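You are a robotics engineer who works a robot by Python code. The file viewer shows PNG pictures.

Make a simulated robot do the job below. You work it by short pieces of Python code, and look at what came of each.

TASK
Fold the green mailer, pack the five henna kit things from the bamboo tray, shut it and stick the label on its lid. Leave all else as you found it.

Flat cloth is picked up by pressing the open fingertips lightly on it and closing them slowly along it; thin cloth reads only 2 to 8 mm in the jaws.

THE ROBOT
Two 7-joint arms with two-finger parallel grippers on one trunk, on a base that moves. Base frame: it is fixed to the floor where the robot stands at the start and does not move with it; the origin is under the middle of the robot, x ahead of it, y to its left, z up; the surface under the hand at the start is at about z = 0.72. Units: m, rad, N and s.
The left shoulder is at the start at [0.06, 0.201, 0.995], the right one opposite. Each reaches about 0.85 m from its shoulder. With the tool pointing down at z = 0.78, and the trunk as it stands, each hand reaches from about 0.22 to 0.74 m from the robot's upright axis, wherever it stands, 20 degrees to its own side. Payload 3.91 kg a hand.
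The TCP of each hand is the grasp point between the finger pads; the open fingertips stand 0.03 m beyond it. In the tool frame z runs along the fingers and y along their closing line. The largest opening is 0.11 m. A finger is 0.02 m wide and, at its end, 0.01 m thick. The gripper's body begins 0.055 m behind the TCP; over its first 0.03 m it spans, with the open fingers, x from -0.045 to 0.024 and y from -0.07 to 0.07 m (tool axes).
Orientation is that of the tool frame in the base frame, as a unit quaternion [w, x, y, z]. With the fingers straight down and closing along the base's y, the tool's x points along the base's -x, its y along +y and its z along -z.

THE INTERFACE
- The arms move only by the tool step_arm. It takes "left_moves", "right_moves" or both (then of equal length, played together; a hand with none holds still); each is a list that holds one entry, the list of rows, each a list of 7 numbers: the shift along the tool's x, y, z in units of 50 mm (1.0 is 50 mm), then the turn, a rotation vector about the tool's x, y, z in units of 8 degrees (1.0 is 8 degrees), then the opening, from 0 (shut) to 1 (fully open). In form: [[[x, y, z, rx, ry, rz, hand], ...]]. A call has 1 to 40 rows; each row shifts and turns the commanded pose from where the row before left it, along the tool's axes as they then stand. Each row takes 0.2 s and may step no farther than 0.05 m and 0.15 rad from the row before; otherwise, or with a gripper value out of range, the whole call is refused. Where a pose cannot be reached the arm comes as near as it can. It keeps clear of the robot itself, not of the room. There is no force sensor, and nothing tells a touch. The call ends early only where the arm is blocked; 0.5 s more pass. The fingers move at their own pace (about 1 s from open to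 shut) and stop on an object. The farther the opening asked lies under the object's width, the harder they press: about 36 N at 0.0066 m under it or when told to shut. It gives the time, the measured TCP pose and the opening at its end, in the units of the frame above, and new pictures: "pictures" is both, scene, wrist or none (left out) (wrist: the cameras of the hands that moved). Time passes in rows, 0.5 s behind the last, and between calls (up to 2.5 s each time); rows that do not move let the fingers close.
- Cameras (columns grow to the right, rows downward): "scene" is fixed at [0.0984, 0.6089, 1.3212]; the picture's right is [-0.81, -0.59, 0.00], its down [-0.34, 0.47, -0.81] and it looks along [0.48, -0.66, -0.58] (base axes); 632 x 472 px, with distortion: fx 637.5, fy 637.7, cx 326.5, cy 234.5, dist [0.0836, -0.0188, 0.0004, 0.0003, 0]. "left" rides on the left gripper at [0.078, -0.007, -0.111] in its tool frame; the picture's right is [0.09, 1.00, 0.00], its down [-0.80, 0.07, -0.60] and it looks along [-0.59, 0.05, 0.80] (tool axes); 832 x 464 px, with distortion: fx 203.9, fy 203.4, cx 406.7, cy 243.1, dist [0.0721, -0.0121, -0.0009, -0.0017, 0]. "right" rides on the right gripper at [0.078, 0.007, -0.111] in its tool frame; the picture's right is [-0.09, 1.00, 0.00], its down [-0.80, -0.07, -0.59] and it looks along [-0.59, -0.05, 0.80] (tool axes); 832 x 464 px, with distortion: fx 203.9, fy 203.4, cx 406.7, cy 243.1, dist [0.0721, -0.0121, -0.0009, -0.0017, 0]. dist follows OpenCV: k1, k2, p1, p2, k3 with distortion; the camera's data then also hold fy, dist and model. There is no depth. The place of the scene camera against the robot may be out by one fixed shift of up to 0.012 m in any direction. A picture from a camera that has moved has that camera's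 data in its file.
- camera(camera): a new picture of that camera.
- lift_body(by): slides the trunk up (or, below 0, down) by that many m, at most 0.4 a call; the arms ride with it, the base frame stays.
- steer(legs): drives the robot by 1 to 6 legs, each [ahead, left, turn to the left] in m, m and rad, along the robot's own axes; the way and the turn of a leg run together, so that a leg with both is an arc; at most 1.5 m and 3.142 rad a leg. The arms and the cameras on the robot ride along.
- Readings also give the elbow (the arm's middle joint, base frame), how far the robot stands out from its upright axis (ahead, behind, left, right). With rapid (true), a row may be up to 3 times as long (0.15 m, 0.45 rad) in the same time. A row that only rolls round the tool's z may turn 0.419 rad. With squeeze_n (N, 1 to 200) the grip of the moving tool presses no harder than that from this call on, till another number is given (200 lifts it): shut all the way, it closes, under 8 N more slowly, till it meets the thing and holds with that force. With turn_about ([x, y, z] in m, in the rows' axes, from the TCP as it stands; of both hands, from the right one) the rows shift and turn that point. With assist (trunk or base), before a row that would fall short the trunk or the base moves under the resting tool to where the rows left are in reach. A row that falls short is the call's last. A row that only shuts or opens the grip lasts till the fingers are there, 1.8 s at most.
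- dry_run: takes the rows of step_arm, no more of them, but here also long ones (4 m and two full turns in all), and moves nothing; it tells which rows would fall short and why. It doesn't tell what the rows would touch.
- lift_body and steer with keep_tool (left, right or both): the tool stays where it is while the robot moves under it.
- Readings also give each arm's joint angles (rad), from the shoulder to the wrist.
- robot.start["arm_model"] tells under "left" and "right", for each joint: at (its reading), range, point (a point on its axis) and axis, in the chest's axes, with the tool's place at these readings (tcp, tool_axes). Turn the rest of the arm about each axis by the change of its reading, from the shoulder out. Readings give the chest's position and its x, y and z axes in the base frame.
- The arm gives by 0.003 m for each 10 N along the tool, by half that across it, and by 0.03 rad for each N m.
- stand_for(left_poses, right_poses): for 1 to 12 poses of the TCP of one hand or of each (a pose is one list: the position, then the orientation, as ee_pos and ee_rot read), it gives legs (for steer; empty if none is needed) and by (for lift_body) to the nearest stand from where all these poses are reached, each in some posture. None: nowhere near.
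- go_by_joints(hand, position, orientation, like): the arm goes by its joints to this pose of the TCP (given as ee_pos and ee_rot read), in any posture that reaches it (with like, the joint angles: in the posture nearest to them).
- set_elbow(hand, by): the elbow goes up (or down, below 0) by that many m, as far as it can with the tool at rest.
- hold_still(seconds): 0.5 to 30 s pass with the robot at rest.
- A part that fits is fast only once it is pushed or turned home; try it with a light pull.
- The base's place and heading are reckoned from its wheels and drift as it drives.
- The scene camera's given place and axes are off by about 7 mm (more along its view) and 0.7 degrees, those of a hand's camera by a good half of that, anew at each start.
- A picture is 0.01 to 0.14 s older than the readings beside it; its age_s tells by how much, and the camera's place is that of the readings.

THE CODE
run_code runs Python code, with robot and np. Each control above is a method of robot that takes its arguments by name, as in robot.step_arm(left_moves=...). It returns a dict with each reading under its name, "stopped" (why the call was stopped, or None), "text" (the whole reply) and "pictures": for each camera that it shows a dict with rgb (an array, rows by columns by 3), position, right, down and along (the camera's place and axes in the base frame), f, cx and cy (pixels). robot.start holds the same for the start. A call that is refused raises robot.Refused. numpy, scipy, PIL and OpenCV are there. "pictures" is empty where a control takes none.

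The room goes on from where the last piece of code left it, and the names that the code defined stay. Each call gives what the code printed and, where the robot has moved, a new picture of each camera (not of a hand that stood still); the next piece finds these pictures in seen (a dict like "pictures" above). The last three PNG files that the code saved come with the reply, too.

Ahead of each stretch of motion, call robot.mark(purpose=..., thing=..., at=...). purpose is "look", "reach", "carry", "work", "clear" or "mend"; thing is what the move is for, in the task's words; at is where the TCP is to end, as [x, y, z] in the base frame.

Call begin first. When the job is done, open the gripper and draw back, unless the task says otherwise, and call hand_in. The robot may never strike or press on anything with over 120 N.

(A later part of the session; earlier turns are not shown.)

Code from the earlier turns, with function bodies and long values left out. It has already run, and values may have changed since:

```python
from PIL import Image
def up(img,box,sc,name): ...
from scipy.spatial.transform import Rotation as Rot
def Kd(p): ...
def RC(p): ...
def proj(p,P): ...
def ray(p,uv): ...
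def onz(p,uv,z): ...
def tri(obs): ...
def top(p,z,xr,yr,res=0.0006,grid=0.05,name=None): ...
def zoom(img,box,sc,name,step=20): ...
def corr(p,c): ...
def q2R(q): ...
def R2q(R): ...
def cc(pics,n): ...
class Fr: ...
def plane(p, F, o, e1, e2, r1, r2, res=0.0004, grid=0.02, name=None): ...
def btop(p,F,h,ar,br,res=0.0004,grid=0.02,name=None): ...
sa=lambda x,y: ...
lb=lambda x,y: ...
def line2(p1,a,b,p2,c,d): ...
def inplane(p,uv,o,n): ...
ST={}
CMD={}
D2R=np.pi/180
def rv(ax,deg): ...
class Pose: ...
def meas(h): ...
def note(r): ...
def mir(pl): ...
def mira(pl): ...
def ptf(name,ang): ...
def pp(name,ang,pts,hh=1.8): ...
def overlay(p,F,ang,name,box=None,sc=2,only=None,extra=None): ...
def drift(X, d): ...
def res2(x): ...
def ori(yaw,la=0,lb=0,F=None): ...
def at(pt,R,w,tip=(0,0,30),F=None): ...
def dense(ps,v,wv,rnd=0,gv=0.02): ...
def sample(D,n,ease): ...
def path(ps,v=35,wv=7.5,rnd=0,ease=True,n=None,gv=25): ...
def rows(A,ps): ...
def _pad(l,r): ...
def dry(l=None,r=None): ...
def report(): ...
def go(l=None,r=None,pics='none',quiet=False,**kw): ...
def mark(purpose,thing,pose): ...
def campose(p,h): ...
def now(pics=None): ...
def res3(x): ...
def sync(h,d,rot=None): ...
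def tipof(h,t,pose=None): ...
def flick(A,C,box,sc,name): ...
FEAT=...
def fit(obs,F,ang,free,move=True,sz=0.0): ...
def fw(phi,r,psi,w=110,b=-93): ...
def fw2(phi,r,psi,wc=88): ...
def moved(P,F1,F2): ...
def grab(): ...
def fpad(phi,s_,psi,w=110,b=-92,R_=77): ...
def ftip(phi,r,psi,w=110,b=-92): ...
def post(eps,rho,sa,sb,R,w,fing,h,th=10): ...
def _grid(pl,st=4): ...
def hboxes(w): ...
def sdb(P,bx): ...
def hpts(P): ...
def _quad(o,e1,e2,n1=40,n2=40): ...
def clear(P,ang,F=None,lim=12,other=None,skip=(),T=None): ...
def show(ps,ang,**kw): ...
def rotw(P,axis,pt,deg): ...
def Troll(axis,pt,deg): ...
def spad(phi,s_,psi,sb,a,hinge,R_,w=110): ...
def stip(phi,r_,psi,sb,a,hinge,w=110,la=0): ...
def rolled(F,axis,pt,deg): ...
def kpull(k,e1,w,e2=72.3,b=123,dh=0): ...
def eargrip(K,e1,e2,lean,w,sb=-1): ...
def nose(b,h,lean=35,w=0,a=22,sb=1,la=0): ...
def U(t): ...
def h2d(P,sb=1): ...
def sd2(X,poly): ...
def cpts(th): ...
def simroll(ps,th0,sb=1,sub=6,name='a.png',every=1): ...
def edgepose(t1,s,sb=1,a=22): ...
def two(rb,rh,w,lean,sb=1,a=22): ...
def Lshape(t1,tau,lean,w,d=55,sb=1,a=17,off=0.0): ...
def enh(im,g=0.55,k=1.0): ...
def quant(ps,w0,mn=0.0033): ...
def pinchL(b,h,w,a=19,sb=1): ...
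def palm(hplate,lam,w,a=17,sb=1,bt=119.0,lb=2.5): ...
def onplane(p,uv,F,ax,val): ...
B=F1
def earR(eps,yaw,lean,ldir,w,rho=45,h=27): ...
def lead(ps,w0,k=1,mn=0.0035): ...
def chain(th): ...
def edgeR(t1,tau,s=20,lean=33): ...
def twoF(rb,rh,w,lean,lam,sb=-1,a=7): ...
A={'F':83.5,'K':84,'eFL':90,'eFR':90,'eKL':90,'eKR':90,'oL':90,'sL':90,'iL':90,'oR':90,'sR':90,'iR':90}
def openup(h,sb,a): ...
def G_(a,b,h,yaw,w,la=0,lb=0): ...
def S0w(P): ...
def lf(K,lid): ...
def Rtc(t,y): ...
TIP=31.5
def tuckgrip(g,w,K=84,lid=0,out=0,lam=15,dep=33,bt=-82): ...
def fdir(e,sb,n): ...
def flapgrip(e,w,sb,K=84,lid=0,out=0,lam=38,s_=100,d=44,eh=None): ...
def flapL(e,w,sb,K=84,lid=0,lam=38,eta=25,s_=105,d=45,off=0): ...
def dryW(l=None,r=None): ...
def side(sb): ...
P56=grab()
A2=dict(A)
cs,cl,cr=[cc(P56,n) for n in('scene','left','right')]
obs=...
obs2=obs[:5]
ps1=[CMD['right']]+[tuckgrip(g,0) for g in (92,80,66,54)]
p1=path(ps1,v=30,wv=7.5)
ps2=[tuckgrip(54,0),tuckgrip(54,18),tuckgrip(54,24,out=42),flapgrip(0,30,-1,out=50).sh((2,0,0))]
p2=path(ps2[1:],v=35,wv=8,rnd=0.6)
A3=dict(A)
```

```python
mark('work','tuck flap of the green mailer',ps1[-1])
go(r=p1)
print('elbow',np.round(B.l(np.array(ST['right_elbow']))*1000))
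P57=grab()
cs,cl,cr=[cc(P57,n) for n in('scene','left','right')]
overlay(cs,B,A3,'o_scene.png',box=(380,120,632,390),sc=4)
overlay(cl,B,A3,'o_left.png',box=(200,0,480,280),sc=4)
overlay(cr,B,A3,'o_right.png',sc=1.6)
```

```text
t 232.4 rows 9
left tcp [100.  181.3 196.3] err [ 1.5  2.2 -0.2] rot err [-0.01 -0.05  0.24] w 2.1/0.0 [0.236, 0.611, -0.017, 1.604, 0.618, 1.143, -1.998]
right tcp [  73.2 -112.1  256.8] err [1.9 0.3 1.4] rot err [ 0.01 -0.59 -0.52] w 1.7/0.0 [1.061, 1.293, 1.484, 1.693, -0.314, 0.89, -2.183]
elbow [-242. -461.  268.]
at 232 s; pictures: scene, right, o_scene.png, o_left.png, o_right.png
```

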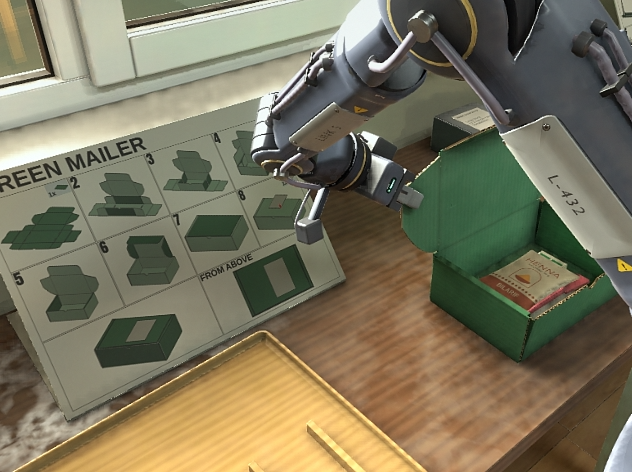

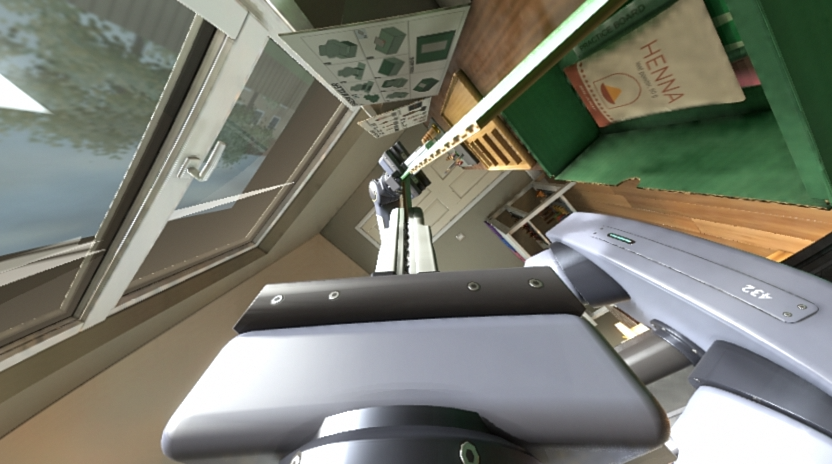

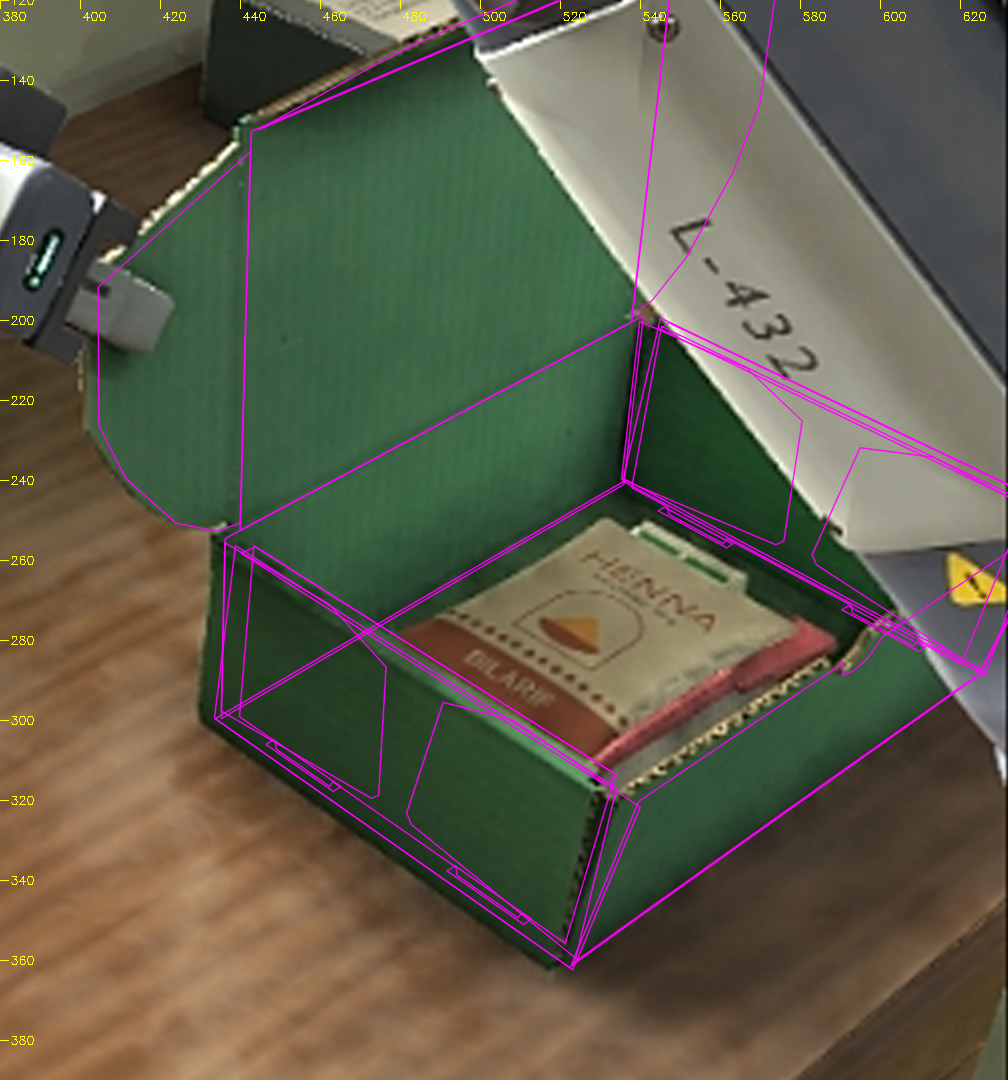

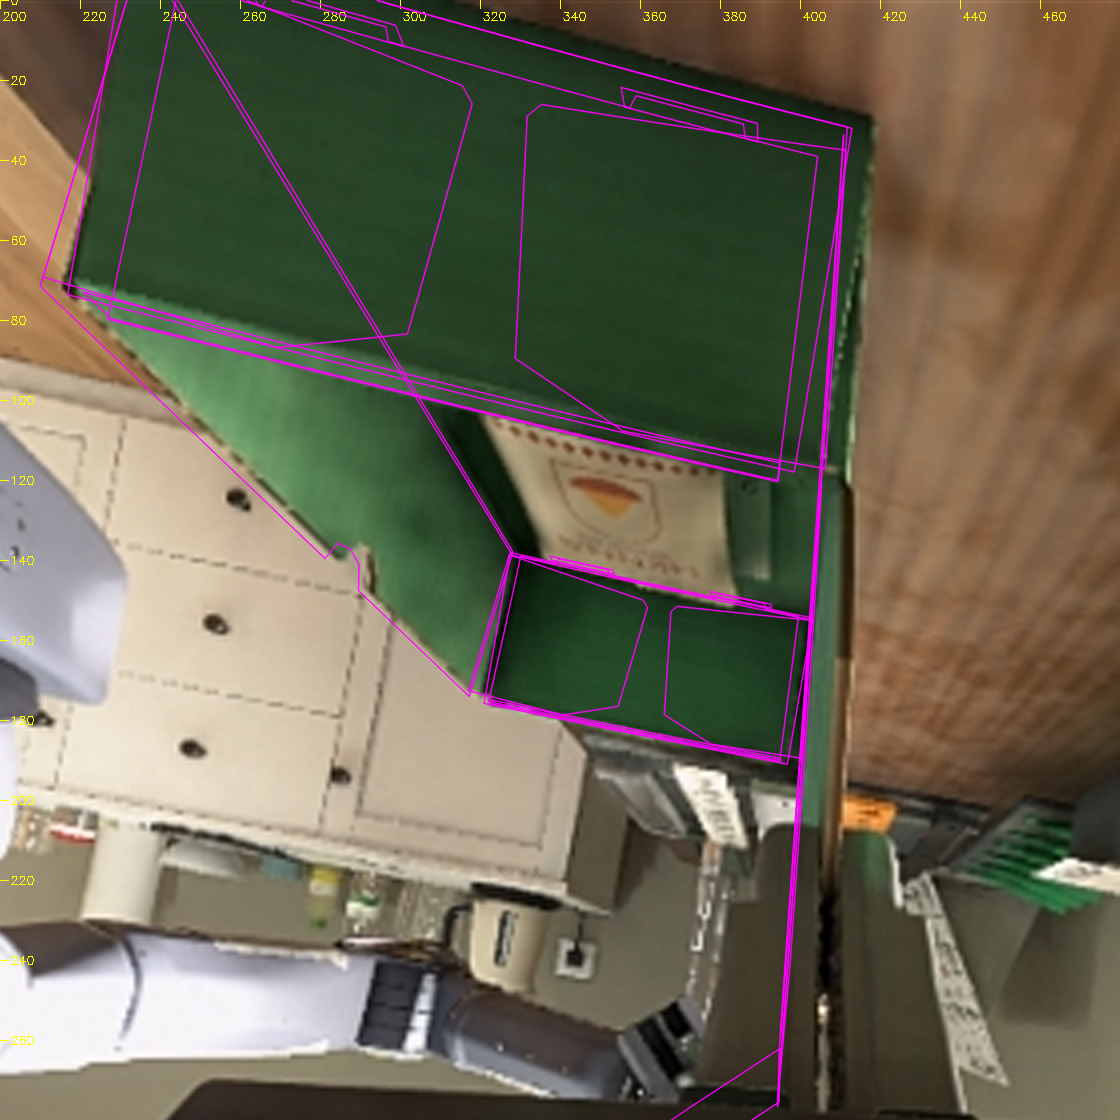

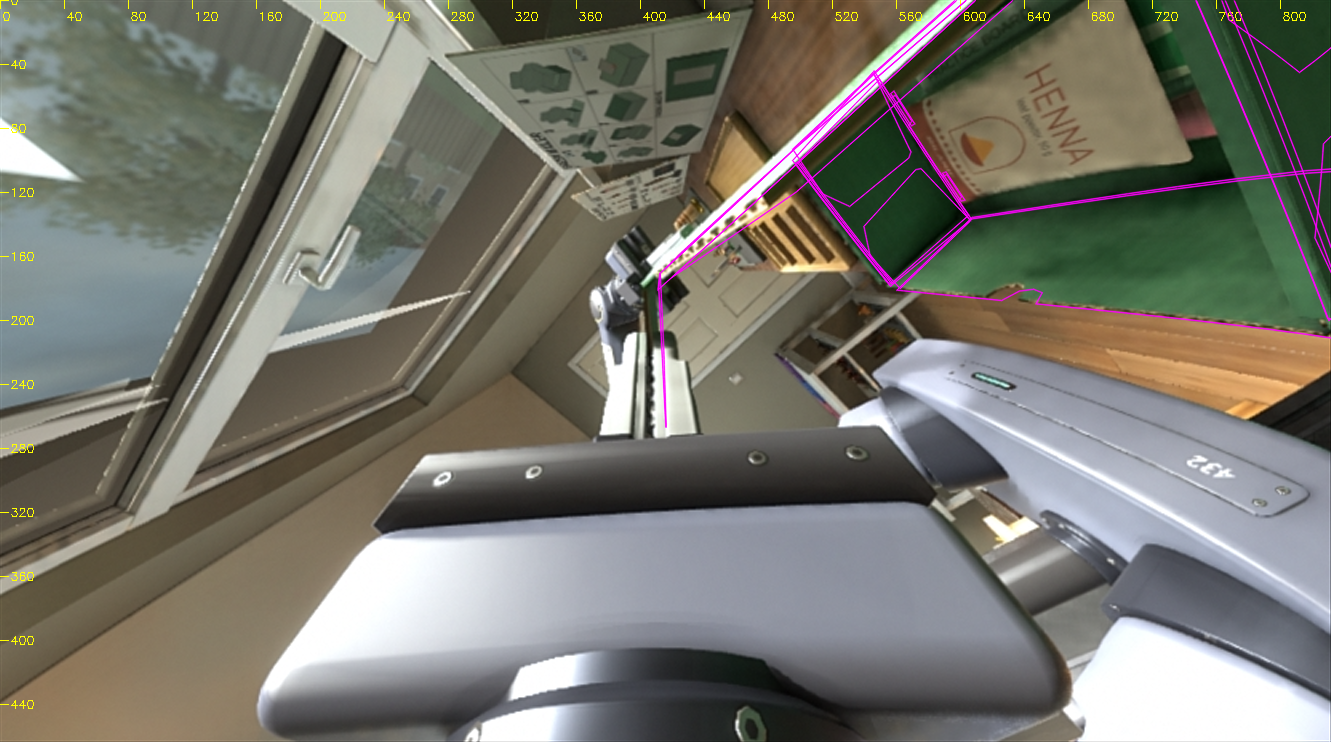

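```python
ps2=[tuckgrip(54,20),tuckgrip(54,24,out=42),flapgrip(0,30,-1,out=44).sh((0,3,0))]
p2=[tuckgrip(54,20)]+lead(path(ps2,v=35,wv=8,rnd=0.6),0.020)
print([ (round(P.w*1000),clear(P,A3,lim=8)) for P in p2])
mark('reach','right dust flap of the green mailer',p2[-1])
go(r=p2)
print('elbow',np.round(B.l(np.array(ST['right_elbow']))*1000))
P58=grab()
cs,cl,cr=[cc(P58,n) for n in('scene','left','right')]
overlay(cs,B,A3,'o_scene.png',box=(380,100,632,390),sc=4)
overlay(cr,B,A3,'o_right.png',box=(280,0,680,300),sc=3.5)
```

```text
[(20, ''), (24, ''), (24, ''), (24, ''), (24, ''), (24, ''), (30, ''), (30, ''), (30, ''), (30, ''), (30, '')]
t 235.7 rows 11
left tcp [100.1 181.2 196.3] err [ 1.5  2.1 -0.2] rot err [ 0.03 -0.08  0.18] w 2.1/0.0 [0.236, 0.611, -0.017, 1.606, 0.618, 1.143, -2.0]
right tcp [ 103.8 -212.1  222.1] err [ 2.4 -1.3 -1.3] rot err [ 0.11  0.23 -0.1 ] w 29.9/30.0 [0.778, 1.002, 1.077, 1.192, -0.279, 1.461, -1.47]
elbow [-192. -419.  378.]
at 236 s; pictures: scene, right, o_scene.png, o_right.png
```

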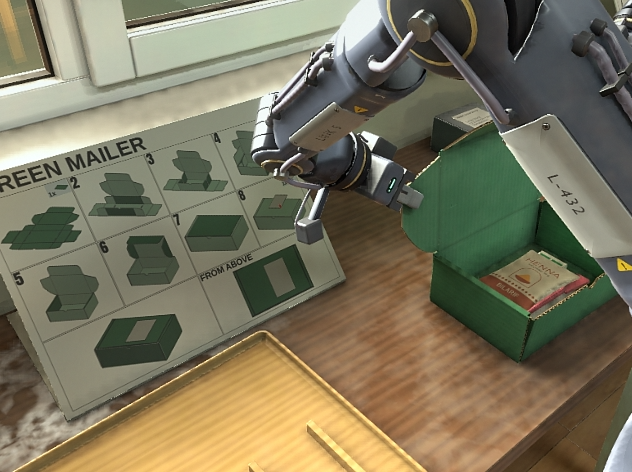

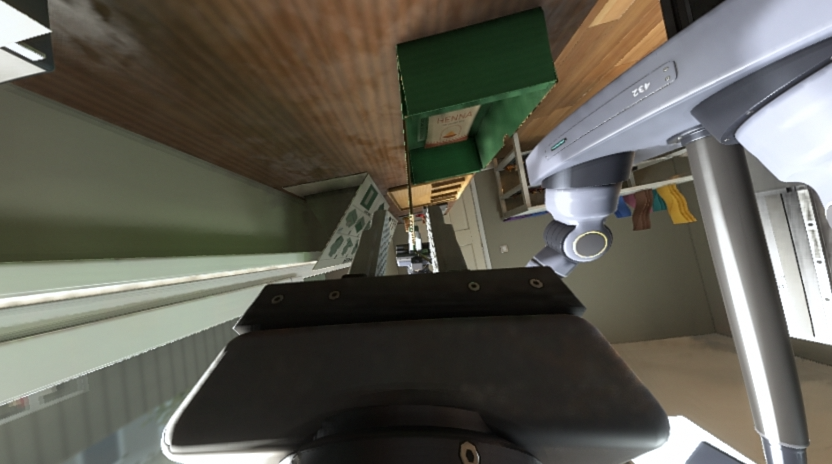

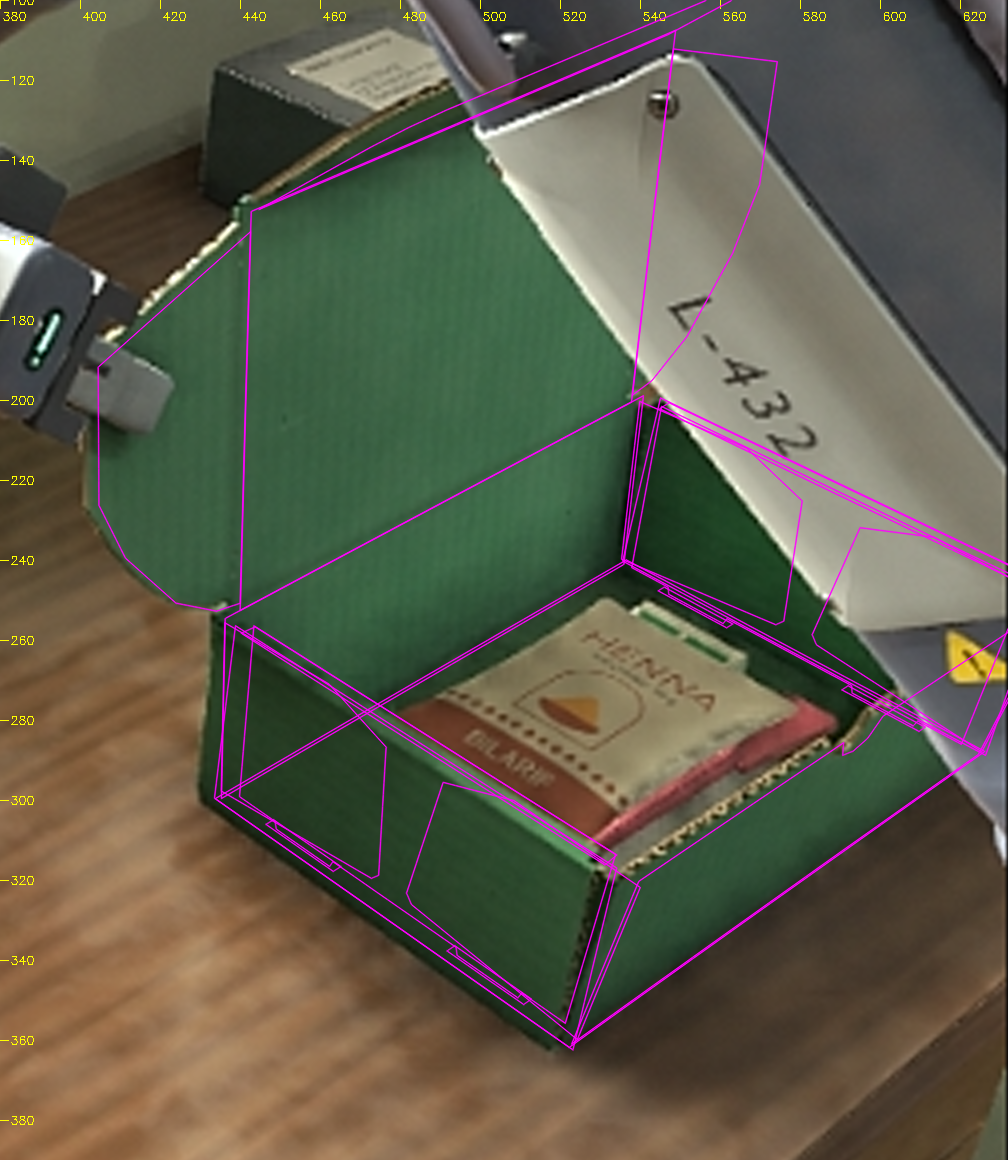

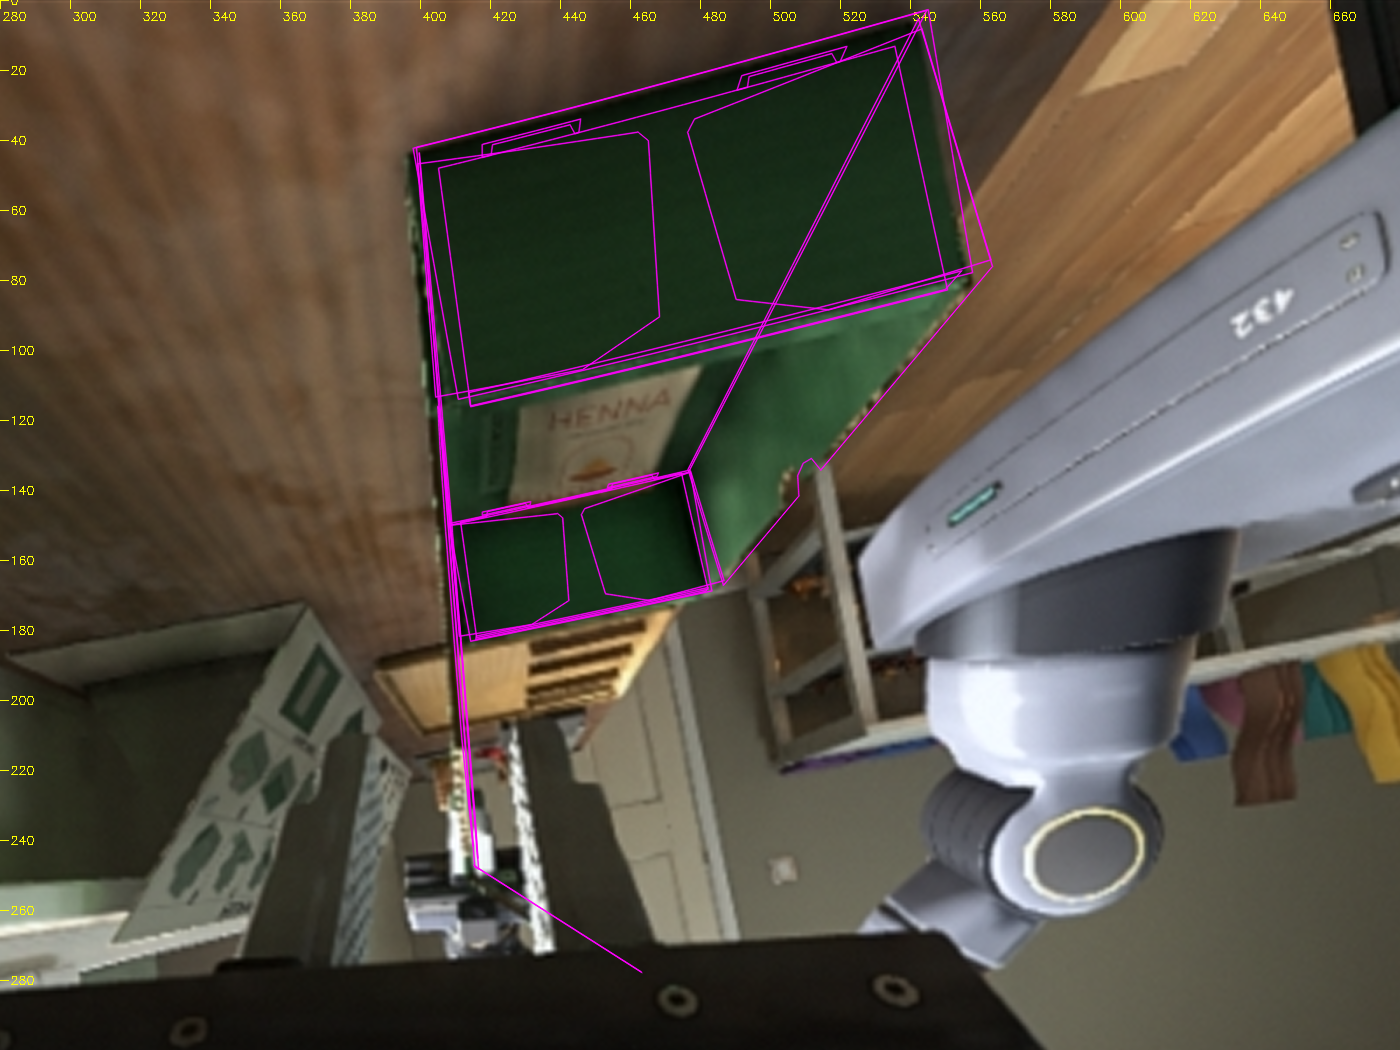

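```python
Image.fromarray(zoom(enh(P58['right']['rgb']),(380,0,580,200),6,None,10)).save('z1.png')
Image.fromarray(zoom(enh(P58['left']['rgb']),(200,0,440,200),5,None,10)).save('z2.png')
obs=[(cs,('base',(-79.5,121)),(517.5,362.5)),(cs,('base',(79.5,121)),(429.5,300)),(cs,'fTL',(532,319)),
     (cl,('base',(79.5,121)),(418.3,29.5)),(cl,'fTL',(216,73.5)),
     (cr,('base',(79.5,-121)),(396.5,44)),(cr,('base',(-79.5,-121)),(541.5,7.5)),(cr,('F',(-155.7,-117.6)),(557.5,80.5))]
Bn,An=fit(obs,B,A3,['F'])
```

```text
shift [ 2.95  2.94 -0.68  0.  ] {'F': 86.0, 'K': 84.0, 'eFL': 90.0, 'eFR': 90.0, 'eKL': 90.0, 'eKR': 90.0, 'oL': 90.0, 'sL': 90.0, 'iL': 90.0, 'oR': 90.0, 'sR': 90.0, 'iR': 90.0, 'lid': 0.0, 'tuck': 53.0, 'dL': 0.0, 'dR': 0.0} res [0.8 1.9 1.4 0.4 2.6 0.7 2.5 1.6]
at 236 s; pictures: z1.png, z2.png
```

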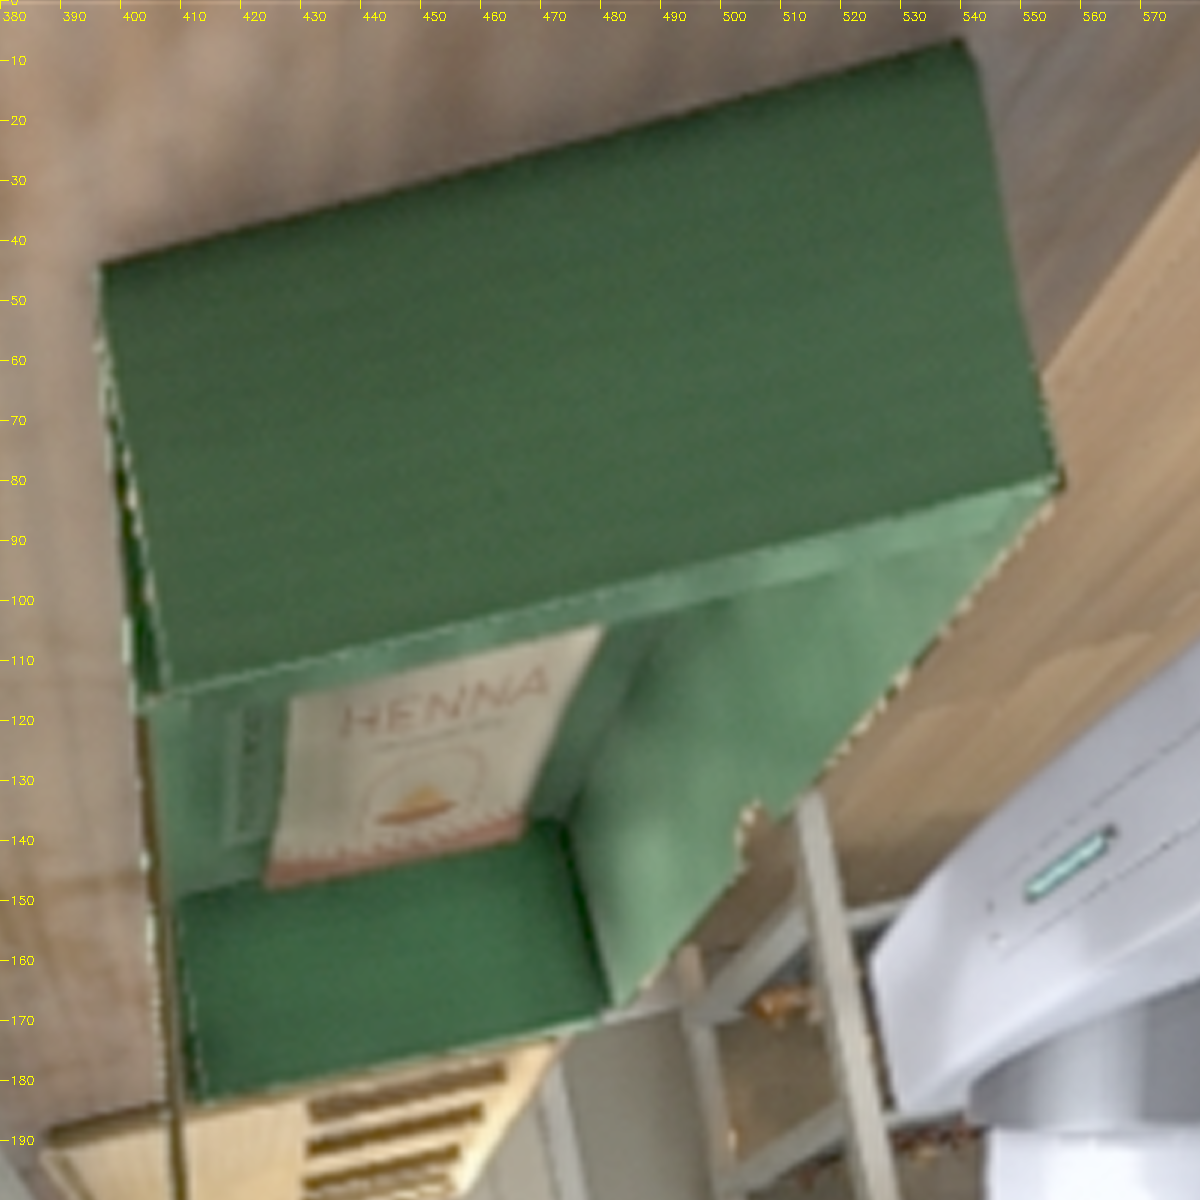

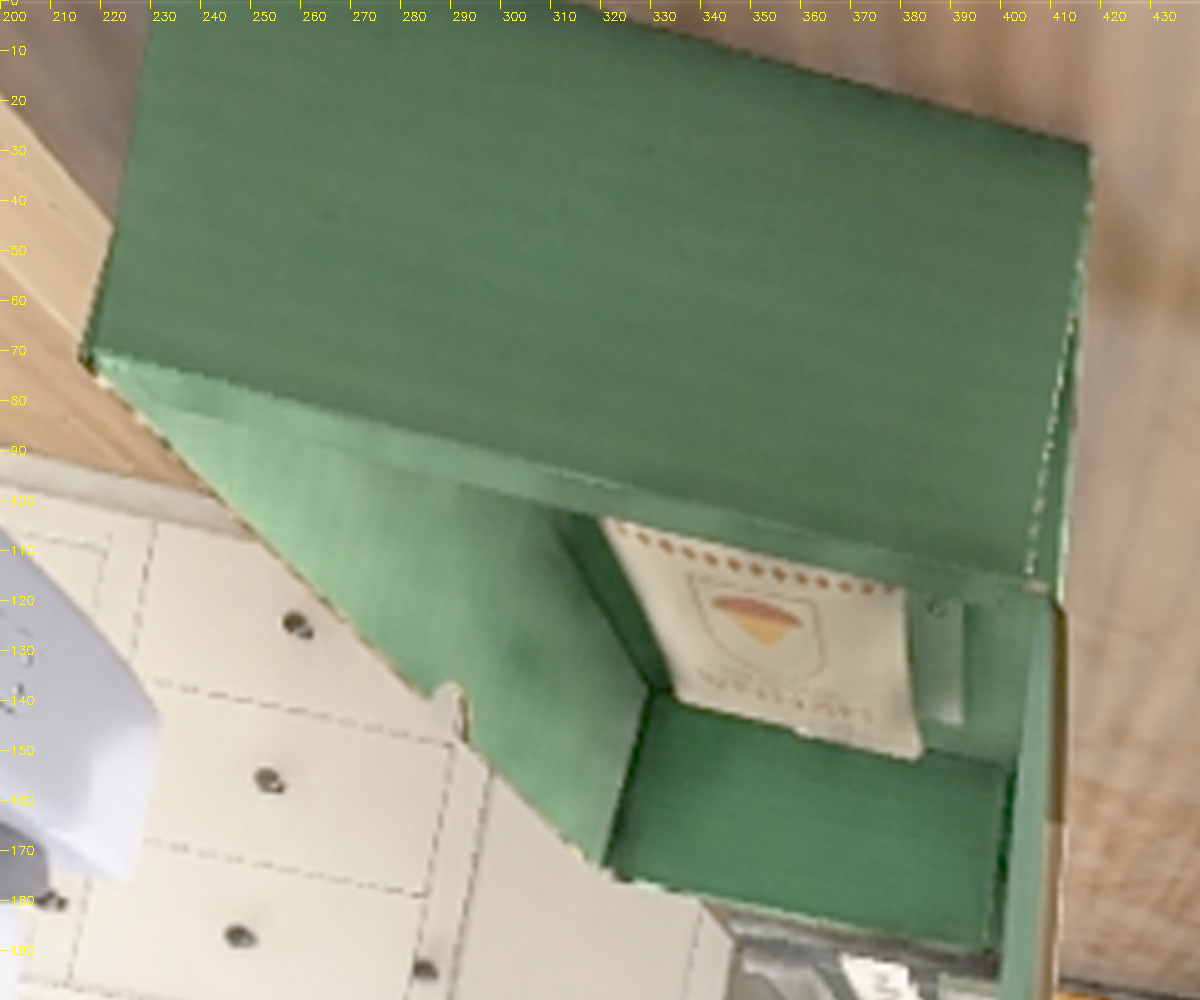

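```python
Bold=B; B=Bn; A['F']=86; A['K']=84.6; KK=84.6
for h in('left','right'):
    m=meas(h); CMD[h]=Pose(m.p,CMD[h].R,CMD[h].w)
o,s,n=lf(KK,0)
q=B.l(CMD['left'].pt([0,0,TIP/1000]))*1000-o
print('L tip s,d,n',q@s,q[1]-110.3,q@n)
sL,dL_=float(q@s),float(q[1]-110.3)
PL0=flapgrip(0,0,1,K=KK,s_=sL,d=dL_)
print((PL0.p-CMD['left'].p)@B.R*1000, Rot.from_matrix(PL0.R@CMD['left'].R.T).as_rotvec()@B.R/D2R)
A3=dict(A); A3.update(lid=0,tuck=54,dL=0,dR=0)
pin=path([CMD['right'],flapgrip(0,22,-1,K=KK,out=20).sh((0.8,0,0)),flapgrip(0,14,-1,K=KK).sh((0.8,0,0))],v=22,rnd=0.4)
pin=lead(pin,0.030)
for P in pin: print(np.round(B.l(P.p)*1000,1),round(P.w*1000),clear(P,A3,lim=10))
es=[0,12,25,40,55,68,75]
for e in es:
    a3=dict(A3); a3.update(dL=e,dR=e)
    l_=flapgrip(e,0,1,K=KK,s_=sL,d=dL_); r_=flapgrip(e,0,-1,K=KK)
    print(e,np.round(B.l(l_.p)*1000),np.round(B.l(r_.p)*1000),clear(l_,a3,skip=('dL',),other=r_,lim=20),'|',clear(r_,a3,skip=('dR',),lim=20))
dryW([flapgrip(e,0,1,K=KK,s_=sL,d=dL_) for e in es],[flapgrip(e,0,-1,K=KK) for e in es])
```

```text
L tip s,d,n 99.52619089717173 44.2904340310195 -1.3954294166439962
[ 1.4805 -0.0222 -0.1112] [ 0.0035 -0.6    -0.6768]
[  99.3 -196.4  209.7] 14 dR/tip+ 5.3
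[  97.3 -179.1  196.6] 14 dR/tip+ 5.9
0 [ 96. 179. 196.] [  97. -179.  197.]  | 
12 [ 82. 178. 198.] [  82. -178.  198.]  | 
25 [ 67. 173. 199.] [  68. -173.  199.]  | 
40 [ 52. 163. 200.] [  52. -163.  201.]  | 
55 [ 40. 150. 201.] [  40. -150.  202.]  | 
68 [ 33. 136. 202.] [  33. -136.  203.]  | 
75 [ 30. 128. 202.] [  30. -128.  203.]  | 
every row is in reach
at 236 s; pictures: scene
```

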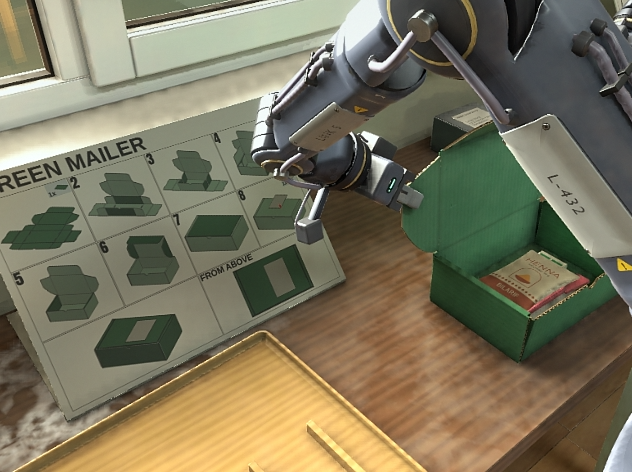

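```python
g0=flapgrip(0,16,-1,K=KK).sh((0.5,0,0))
pin=path([CMD['right'],g0],v=16,n=3)
pin=[Pose(P.p,P.R,0.020) for P in pin]
pin[-1]=Pose(g0.p,g0.R,0.012)
pin+=[Pose(g0.p,g0.R,0.0)]
print(len(pin))
mark('reach','right dust flap of the green mailer',g0)
go(r=pin)
```

```text
6
t 238.2 rows 6
left tcp [ 94.8 179.5 196.3] err [-0.2  0.   0. ] rot err [ 0.18 -0.13  0.01] w 2.1/0.0 [0.237, 0.609, -0.017, 1.607, 0.618, 1.143, -2.004]
right tcp [  93.6 -177.8  198.8] err [-3.4  1.3  2.1] rot err [-0.12  0.21  0.13] w 2.1/0.0 [0.785, 1.011, 1.063, 1.333, -0.291, 1.306, -1.452]
at 238 s; pictures: scene, right
```

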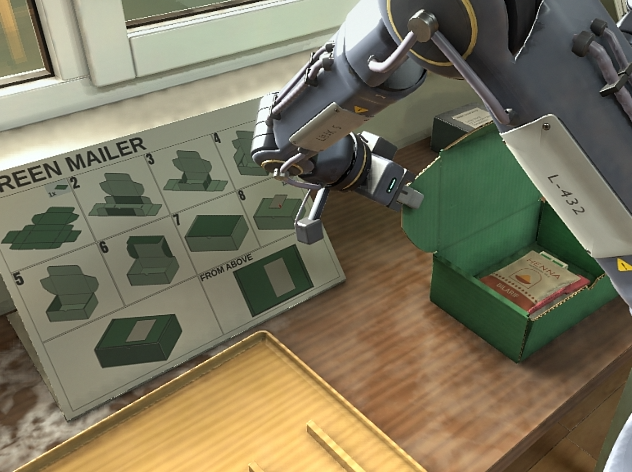

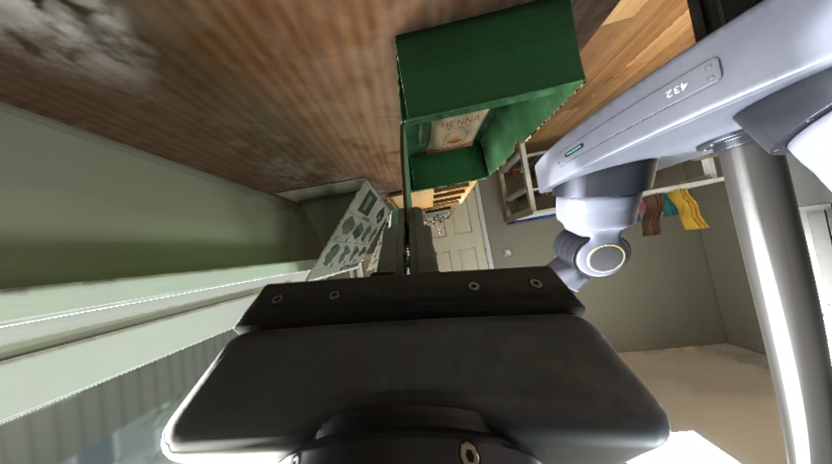

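```python
m=meas('right'); CMD['right']=Pose(m.p,CMD['right'].R,0)
LID=1.2
o,s,n=lf(KK,LID)
SD={}
for h,sb in(('left',1),('right',-1)):
    q=B.l(CMD[h].pt([0,0,TIP/1000]))*1000-o; SD[h]=dict(s_=float(q@s),d=float(sb*q[1]-110.3)); print(h,SD[h],q@n)
es=[12,25,40,55,68,76]
pl=path([CMD['left']]+[flapgrip(e,0,1,K=KK,lid=LID,**SD['left']) for e in es],v=30,wv=7.8)
pr=path([CMD['right']]+[flapgrip(e,0,-1,K=KK,lid=LID,**SD['right']) for e in es],v=30,wv=7.8,n=len(pl))
pl=path([CMD['left']]+[flapgrip(e,0,1,K=KK,lid=LID,**SD['left']) for e in es],v=30,wv=7.8,n=len(pr))
print(len(pl),len(pr))
mark('work','dust flaps of the green mailer',pl[-1])
go(l=pl,r=pr)
print('elbows',np.round(B.l(np.array(ST['left_elbow']))*1000),np.round(B.l(np.array(ST['right_elbow']))*1000))
P59=grab()
cs,cl,cr=[cc(P59,n) for n in('scene','left','right')]
A3.update(dL=76,dR=76,lid=LID)
overlay(cs,B,A3,'o_scene.png',box=(380,100,632,390),sc=4)
overlay(cl,B,A3,'o_left.png',sc=1.6)
overlay(cr,B,A3,'o_right.png',sc=1.6)
```

```text
left {'s_': 99.53358682758325, 'd': 44.2904340310195} 0.6891959032464726
right {'s_': 101.89583739975494, 'd': 42.69242674849765} -1.0028568475868334
12 12
t 241.6 rows 12
left tcp [ 26.3 126.5 202.1] err [-0.8 -0.5  0.8] rot err [0.04 0.04 0.15] w 2.1/0.0 [-1.278, 0.579, -1.105, 2.4, 2.882, 0.309, -2.707]
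right tcp [  30.5 -126.3  204. ] err [1.7 0.4 0.4] rot err [-0.06  0.02 -0.16] w 2.1/0.0 [-0.101, 0.286, 0.042, 2.32, 0.415, -0.253, -0.773]
elbows [-286.  172.  601.] [-288. -267.  583.]
at 242 s; pictures: scene, right, left, o_scene.png, o_left.png, o_right.png
```

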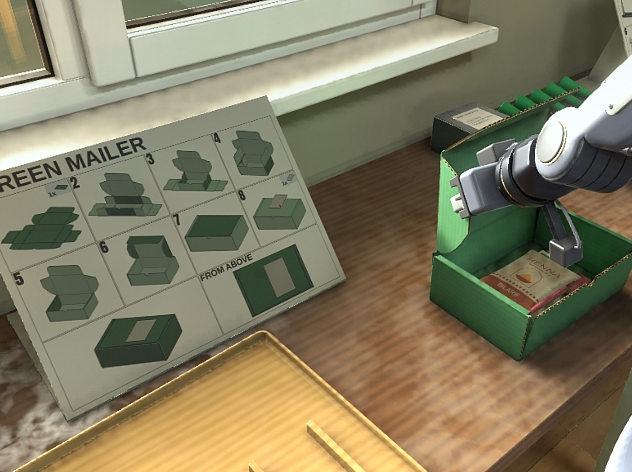

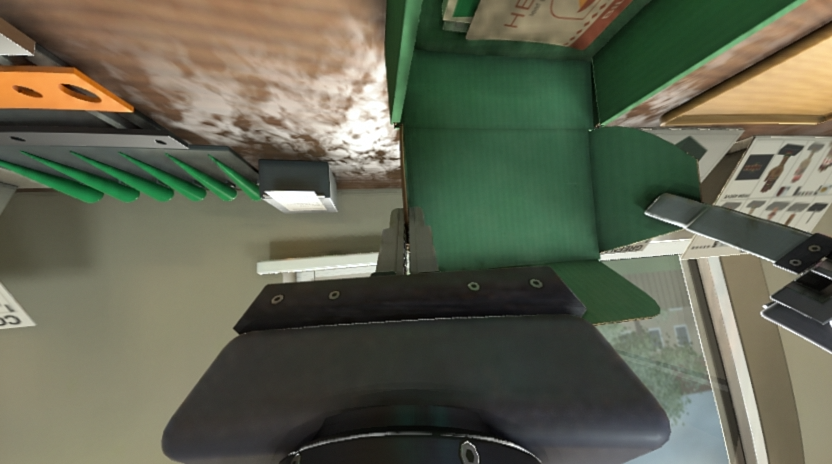

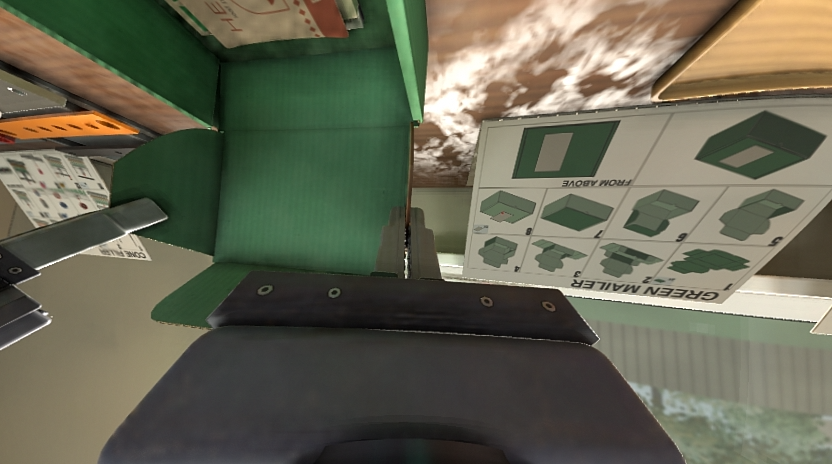

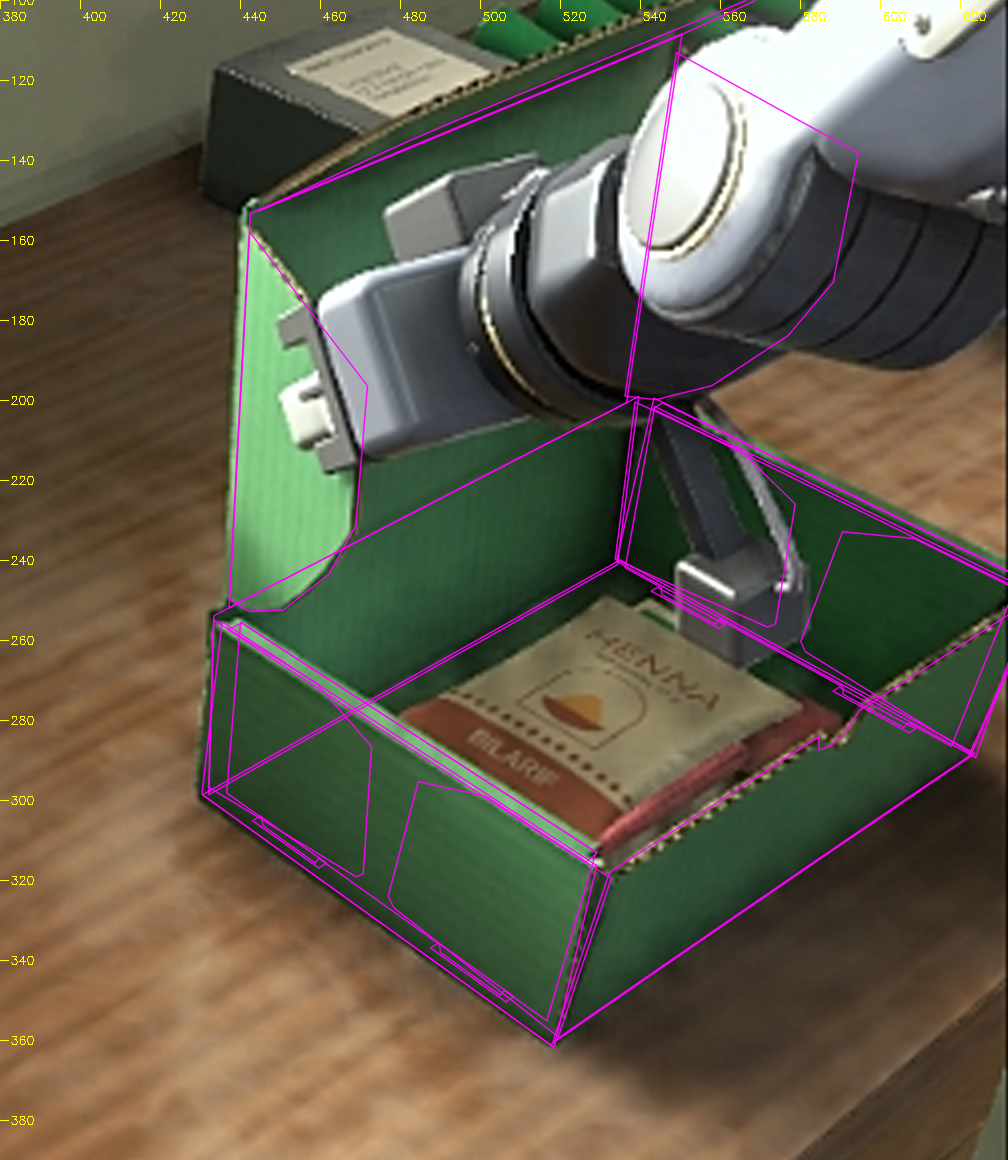

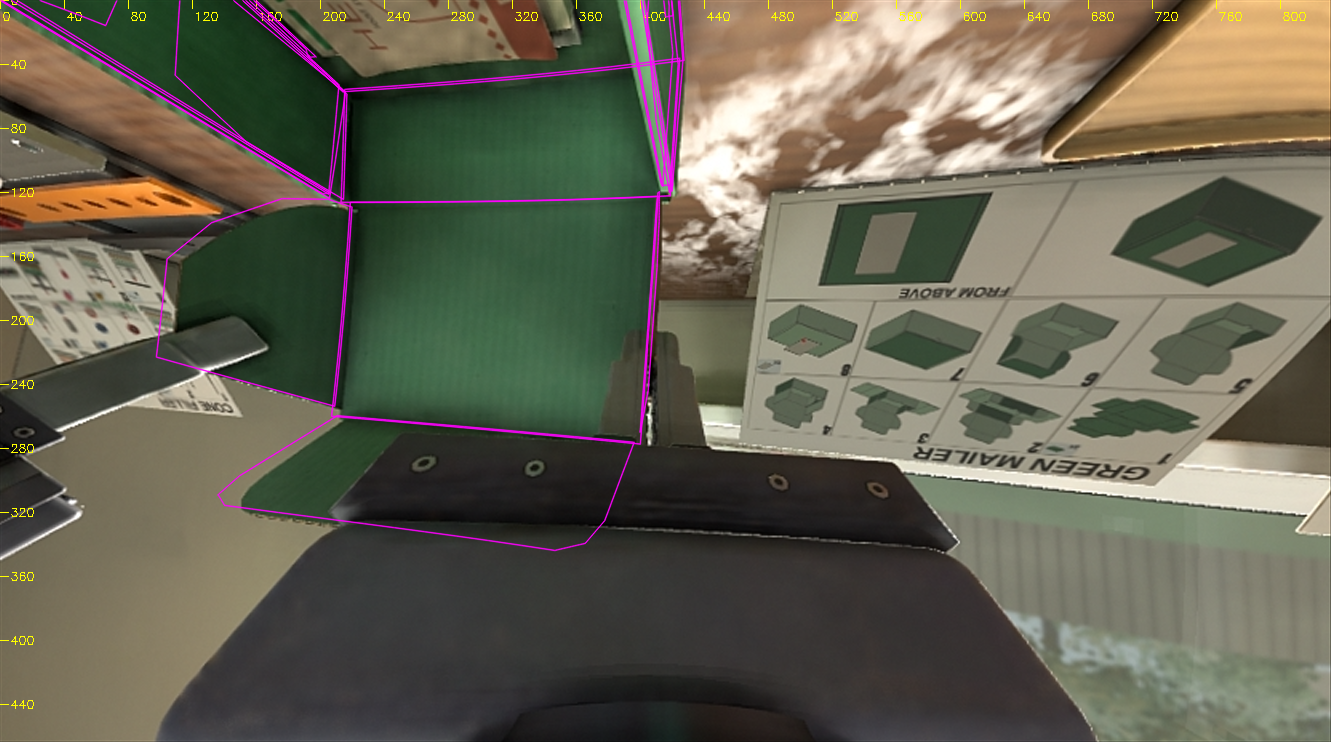

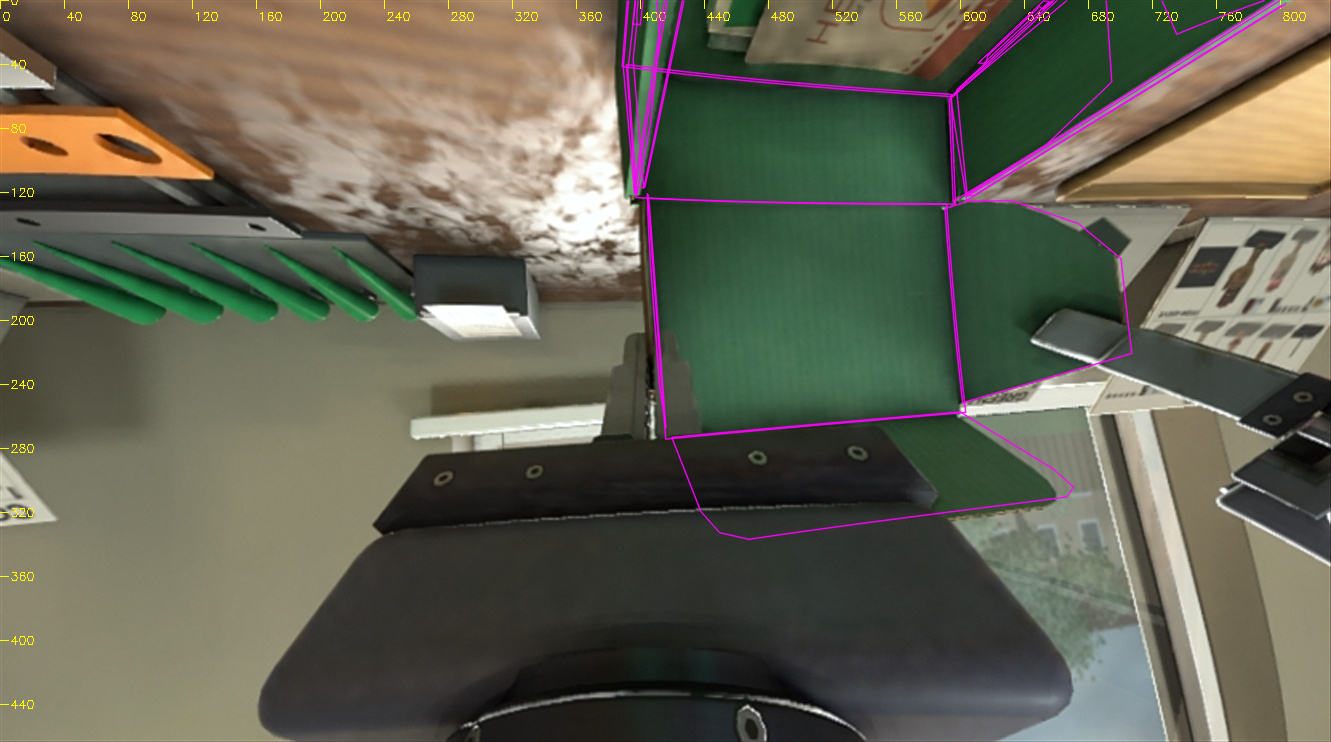

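```python
print(ST['arm_model']['left'] if 'arm_model' in ST else None)
seq=[(84,LID),(92,LID+4),(93,15),(93,25),(93,35),(93,45),(93,52)]
Ls=[flapgrip(e,0,1,K=KK,lid=l,**SD['left']) for e,l in seq]; Rs=[flapgrip(e,0,-1,K=KK,lid=l,**SD['right']) for e,l in seq]
for (e,l),l_,r_ in zip(seq,Ls,Rs):
    a3=dict(A3); a3.update(dL=e,dR=e,lid=l)
    print(e,l,np.round(B.l(l_.p)*1000),'wrist',np.round(B.l(l_.pt([0,0,-0.245]))*1000),clear(l_,a3,skip=('dL',),other=r_,lim=30))
dryW(Ls,Rs)
print(ST['trunk travel left (down, up)'],ST['chest position'],ST['stands out'])
```

```text
{'at': [-0.54559, 0.87546, -0.07191, 1.30097, -0.27629, 1.1507, 0.63146], 'range': [[-2.25147, 2.25147], [-1.46608, 2.05949], [-2.56563, 2.56563], [0.03491, 2.6529], [-2.86234, 2.86234], [-2.00713, 2.00713], [-3.00197, 3.00197]], 'point': [[0.0586, 0.1471, -0.151], [0.0583, 0.2024, 0.0001], [0.1247, 0.1868, 0.0751], [0.2798, 0.1504, 0.2501], [0.3534, 0.0966, 0.2096], [0.51, -0.0179, 0.1236], [0.5102, -0.0179, 0.0536]], 'axis': [[-0.0016, 0.3439, 0.939], [0.5194, 0.8027, -0.2931], [-0.6552, 0.1539, -0.7397], [0.4787, 0.842, -0.2488], [-0.738, 0.5394, 0.4055], [0.5903, 0.8072, 0.0006], [-0.0024, 0.001, 1.0]], 'slides': [False, False, False, False, False, False, False], 'tcp': [0.5105, -0.0181, -0.0814], 'tool_axes': [[-1.0, 0.0, -0.0024], [0.0, 1.0, -0.001], [0.0024, -0.001, -1.0]]}
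84 1.2 [ 25. 118. 201.] wrist [-155.  138.  366.] 
92 5.2 [ 17. 108. 197.] wrist [-176.  101.  348.] tuck/body 25.0
93 15 [ -3. 107. 184.] wrist [-218.   97.  300.] tuck/body 23.8
93 25 [-20. 107. 167.] wrist [-252.   97.  244.] tuck/body 23.9
93 35 [-33. 107. 147.] wrist [-276.   97.  183.] tuck/body 24.0
93 45 [-44. 107. 125.] wrist [-288.   97.  119.] F/body 23.7; eFL/body 25.9; oL/body 26.2; sL/body 28.8; iL/body 29.3; tuck/body 24.1; table 19.3
93 52 [-49. 107. 109.] wrist [-291.   97.   73.] F/car+ 12.6; eFL/car+ 15.1; oL/fin+ 13.6; sL/fin+ 13.8; iL/fin+ 14.4; tuck/body 24.2; table -13.5
left hand would fall short: row 3, 4, 5, 6, 7 (row 3: the arm would meet the robot's body; short by 0.02 m and 0.14 rad; the last pose is in reach with the trunk moved by -0.1 m; with assist the robot looks for a place from which the rows are in reach)
right hand would fall short: row 6, 7 (row 6: the arm would meet the robot's body; short by 0.012 m and 0.087 rad; the last pose is in reach with the trunk moved by -0.1 m; with assist the robot looks for a place from which the rows are in reach)
[-0.439, 0.151] [-0.0872, 0.0152, 0.9963] [0.487, 0.287, 0.289, 0.37]
at 242 s; pictures: scene
```

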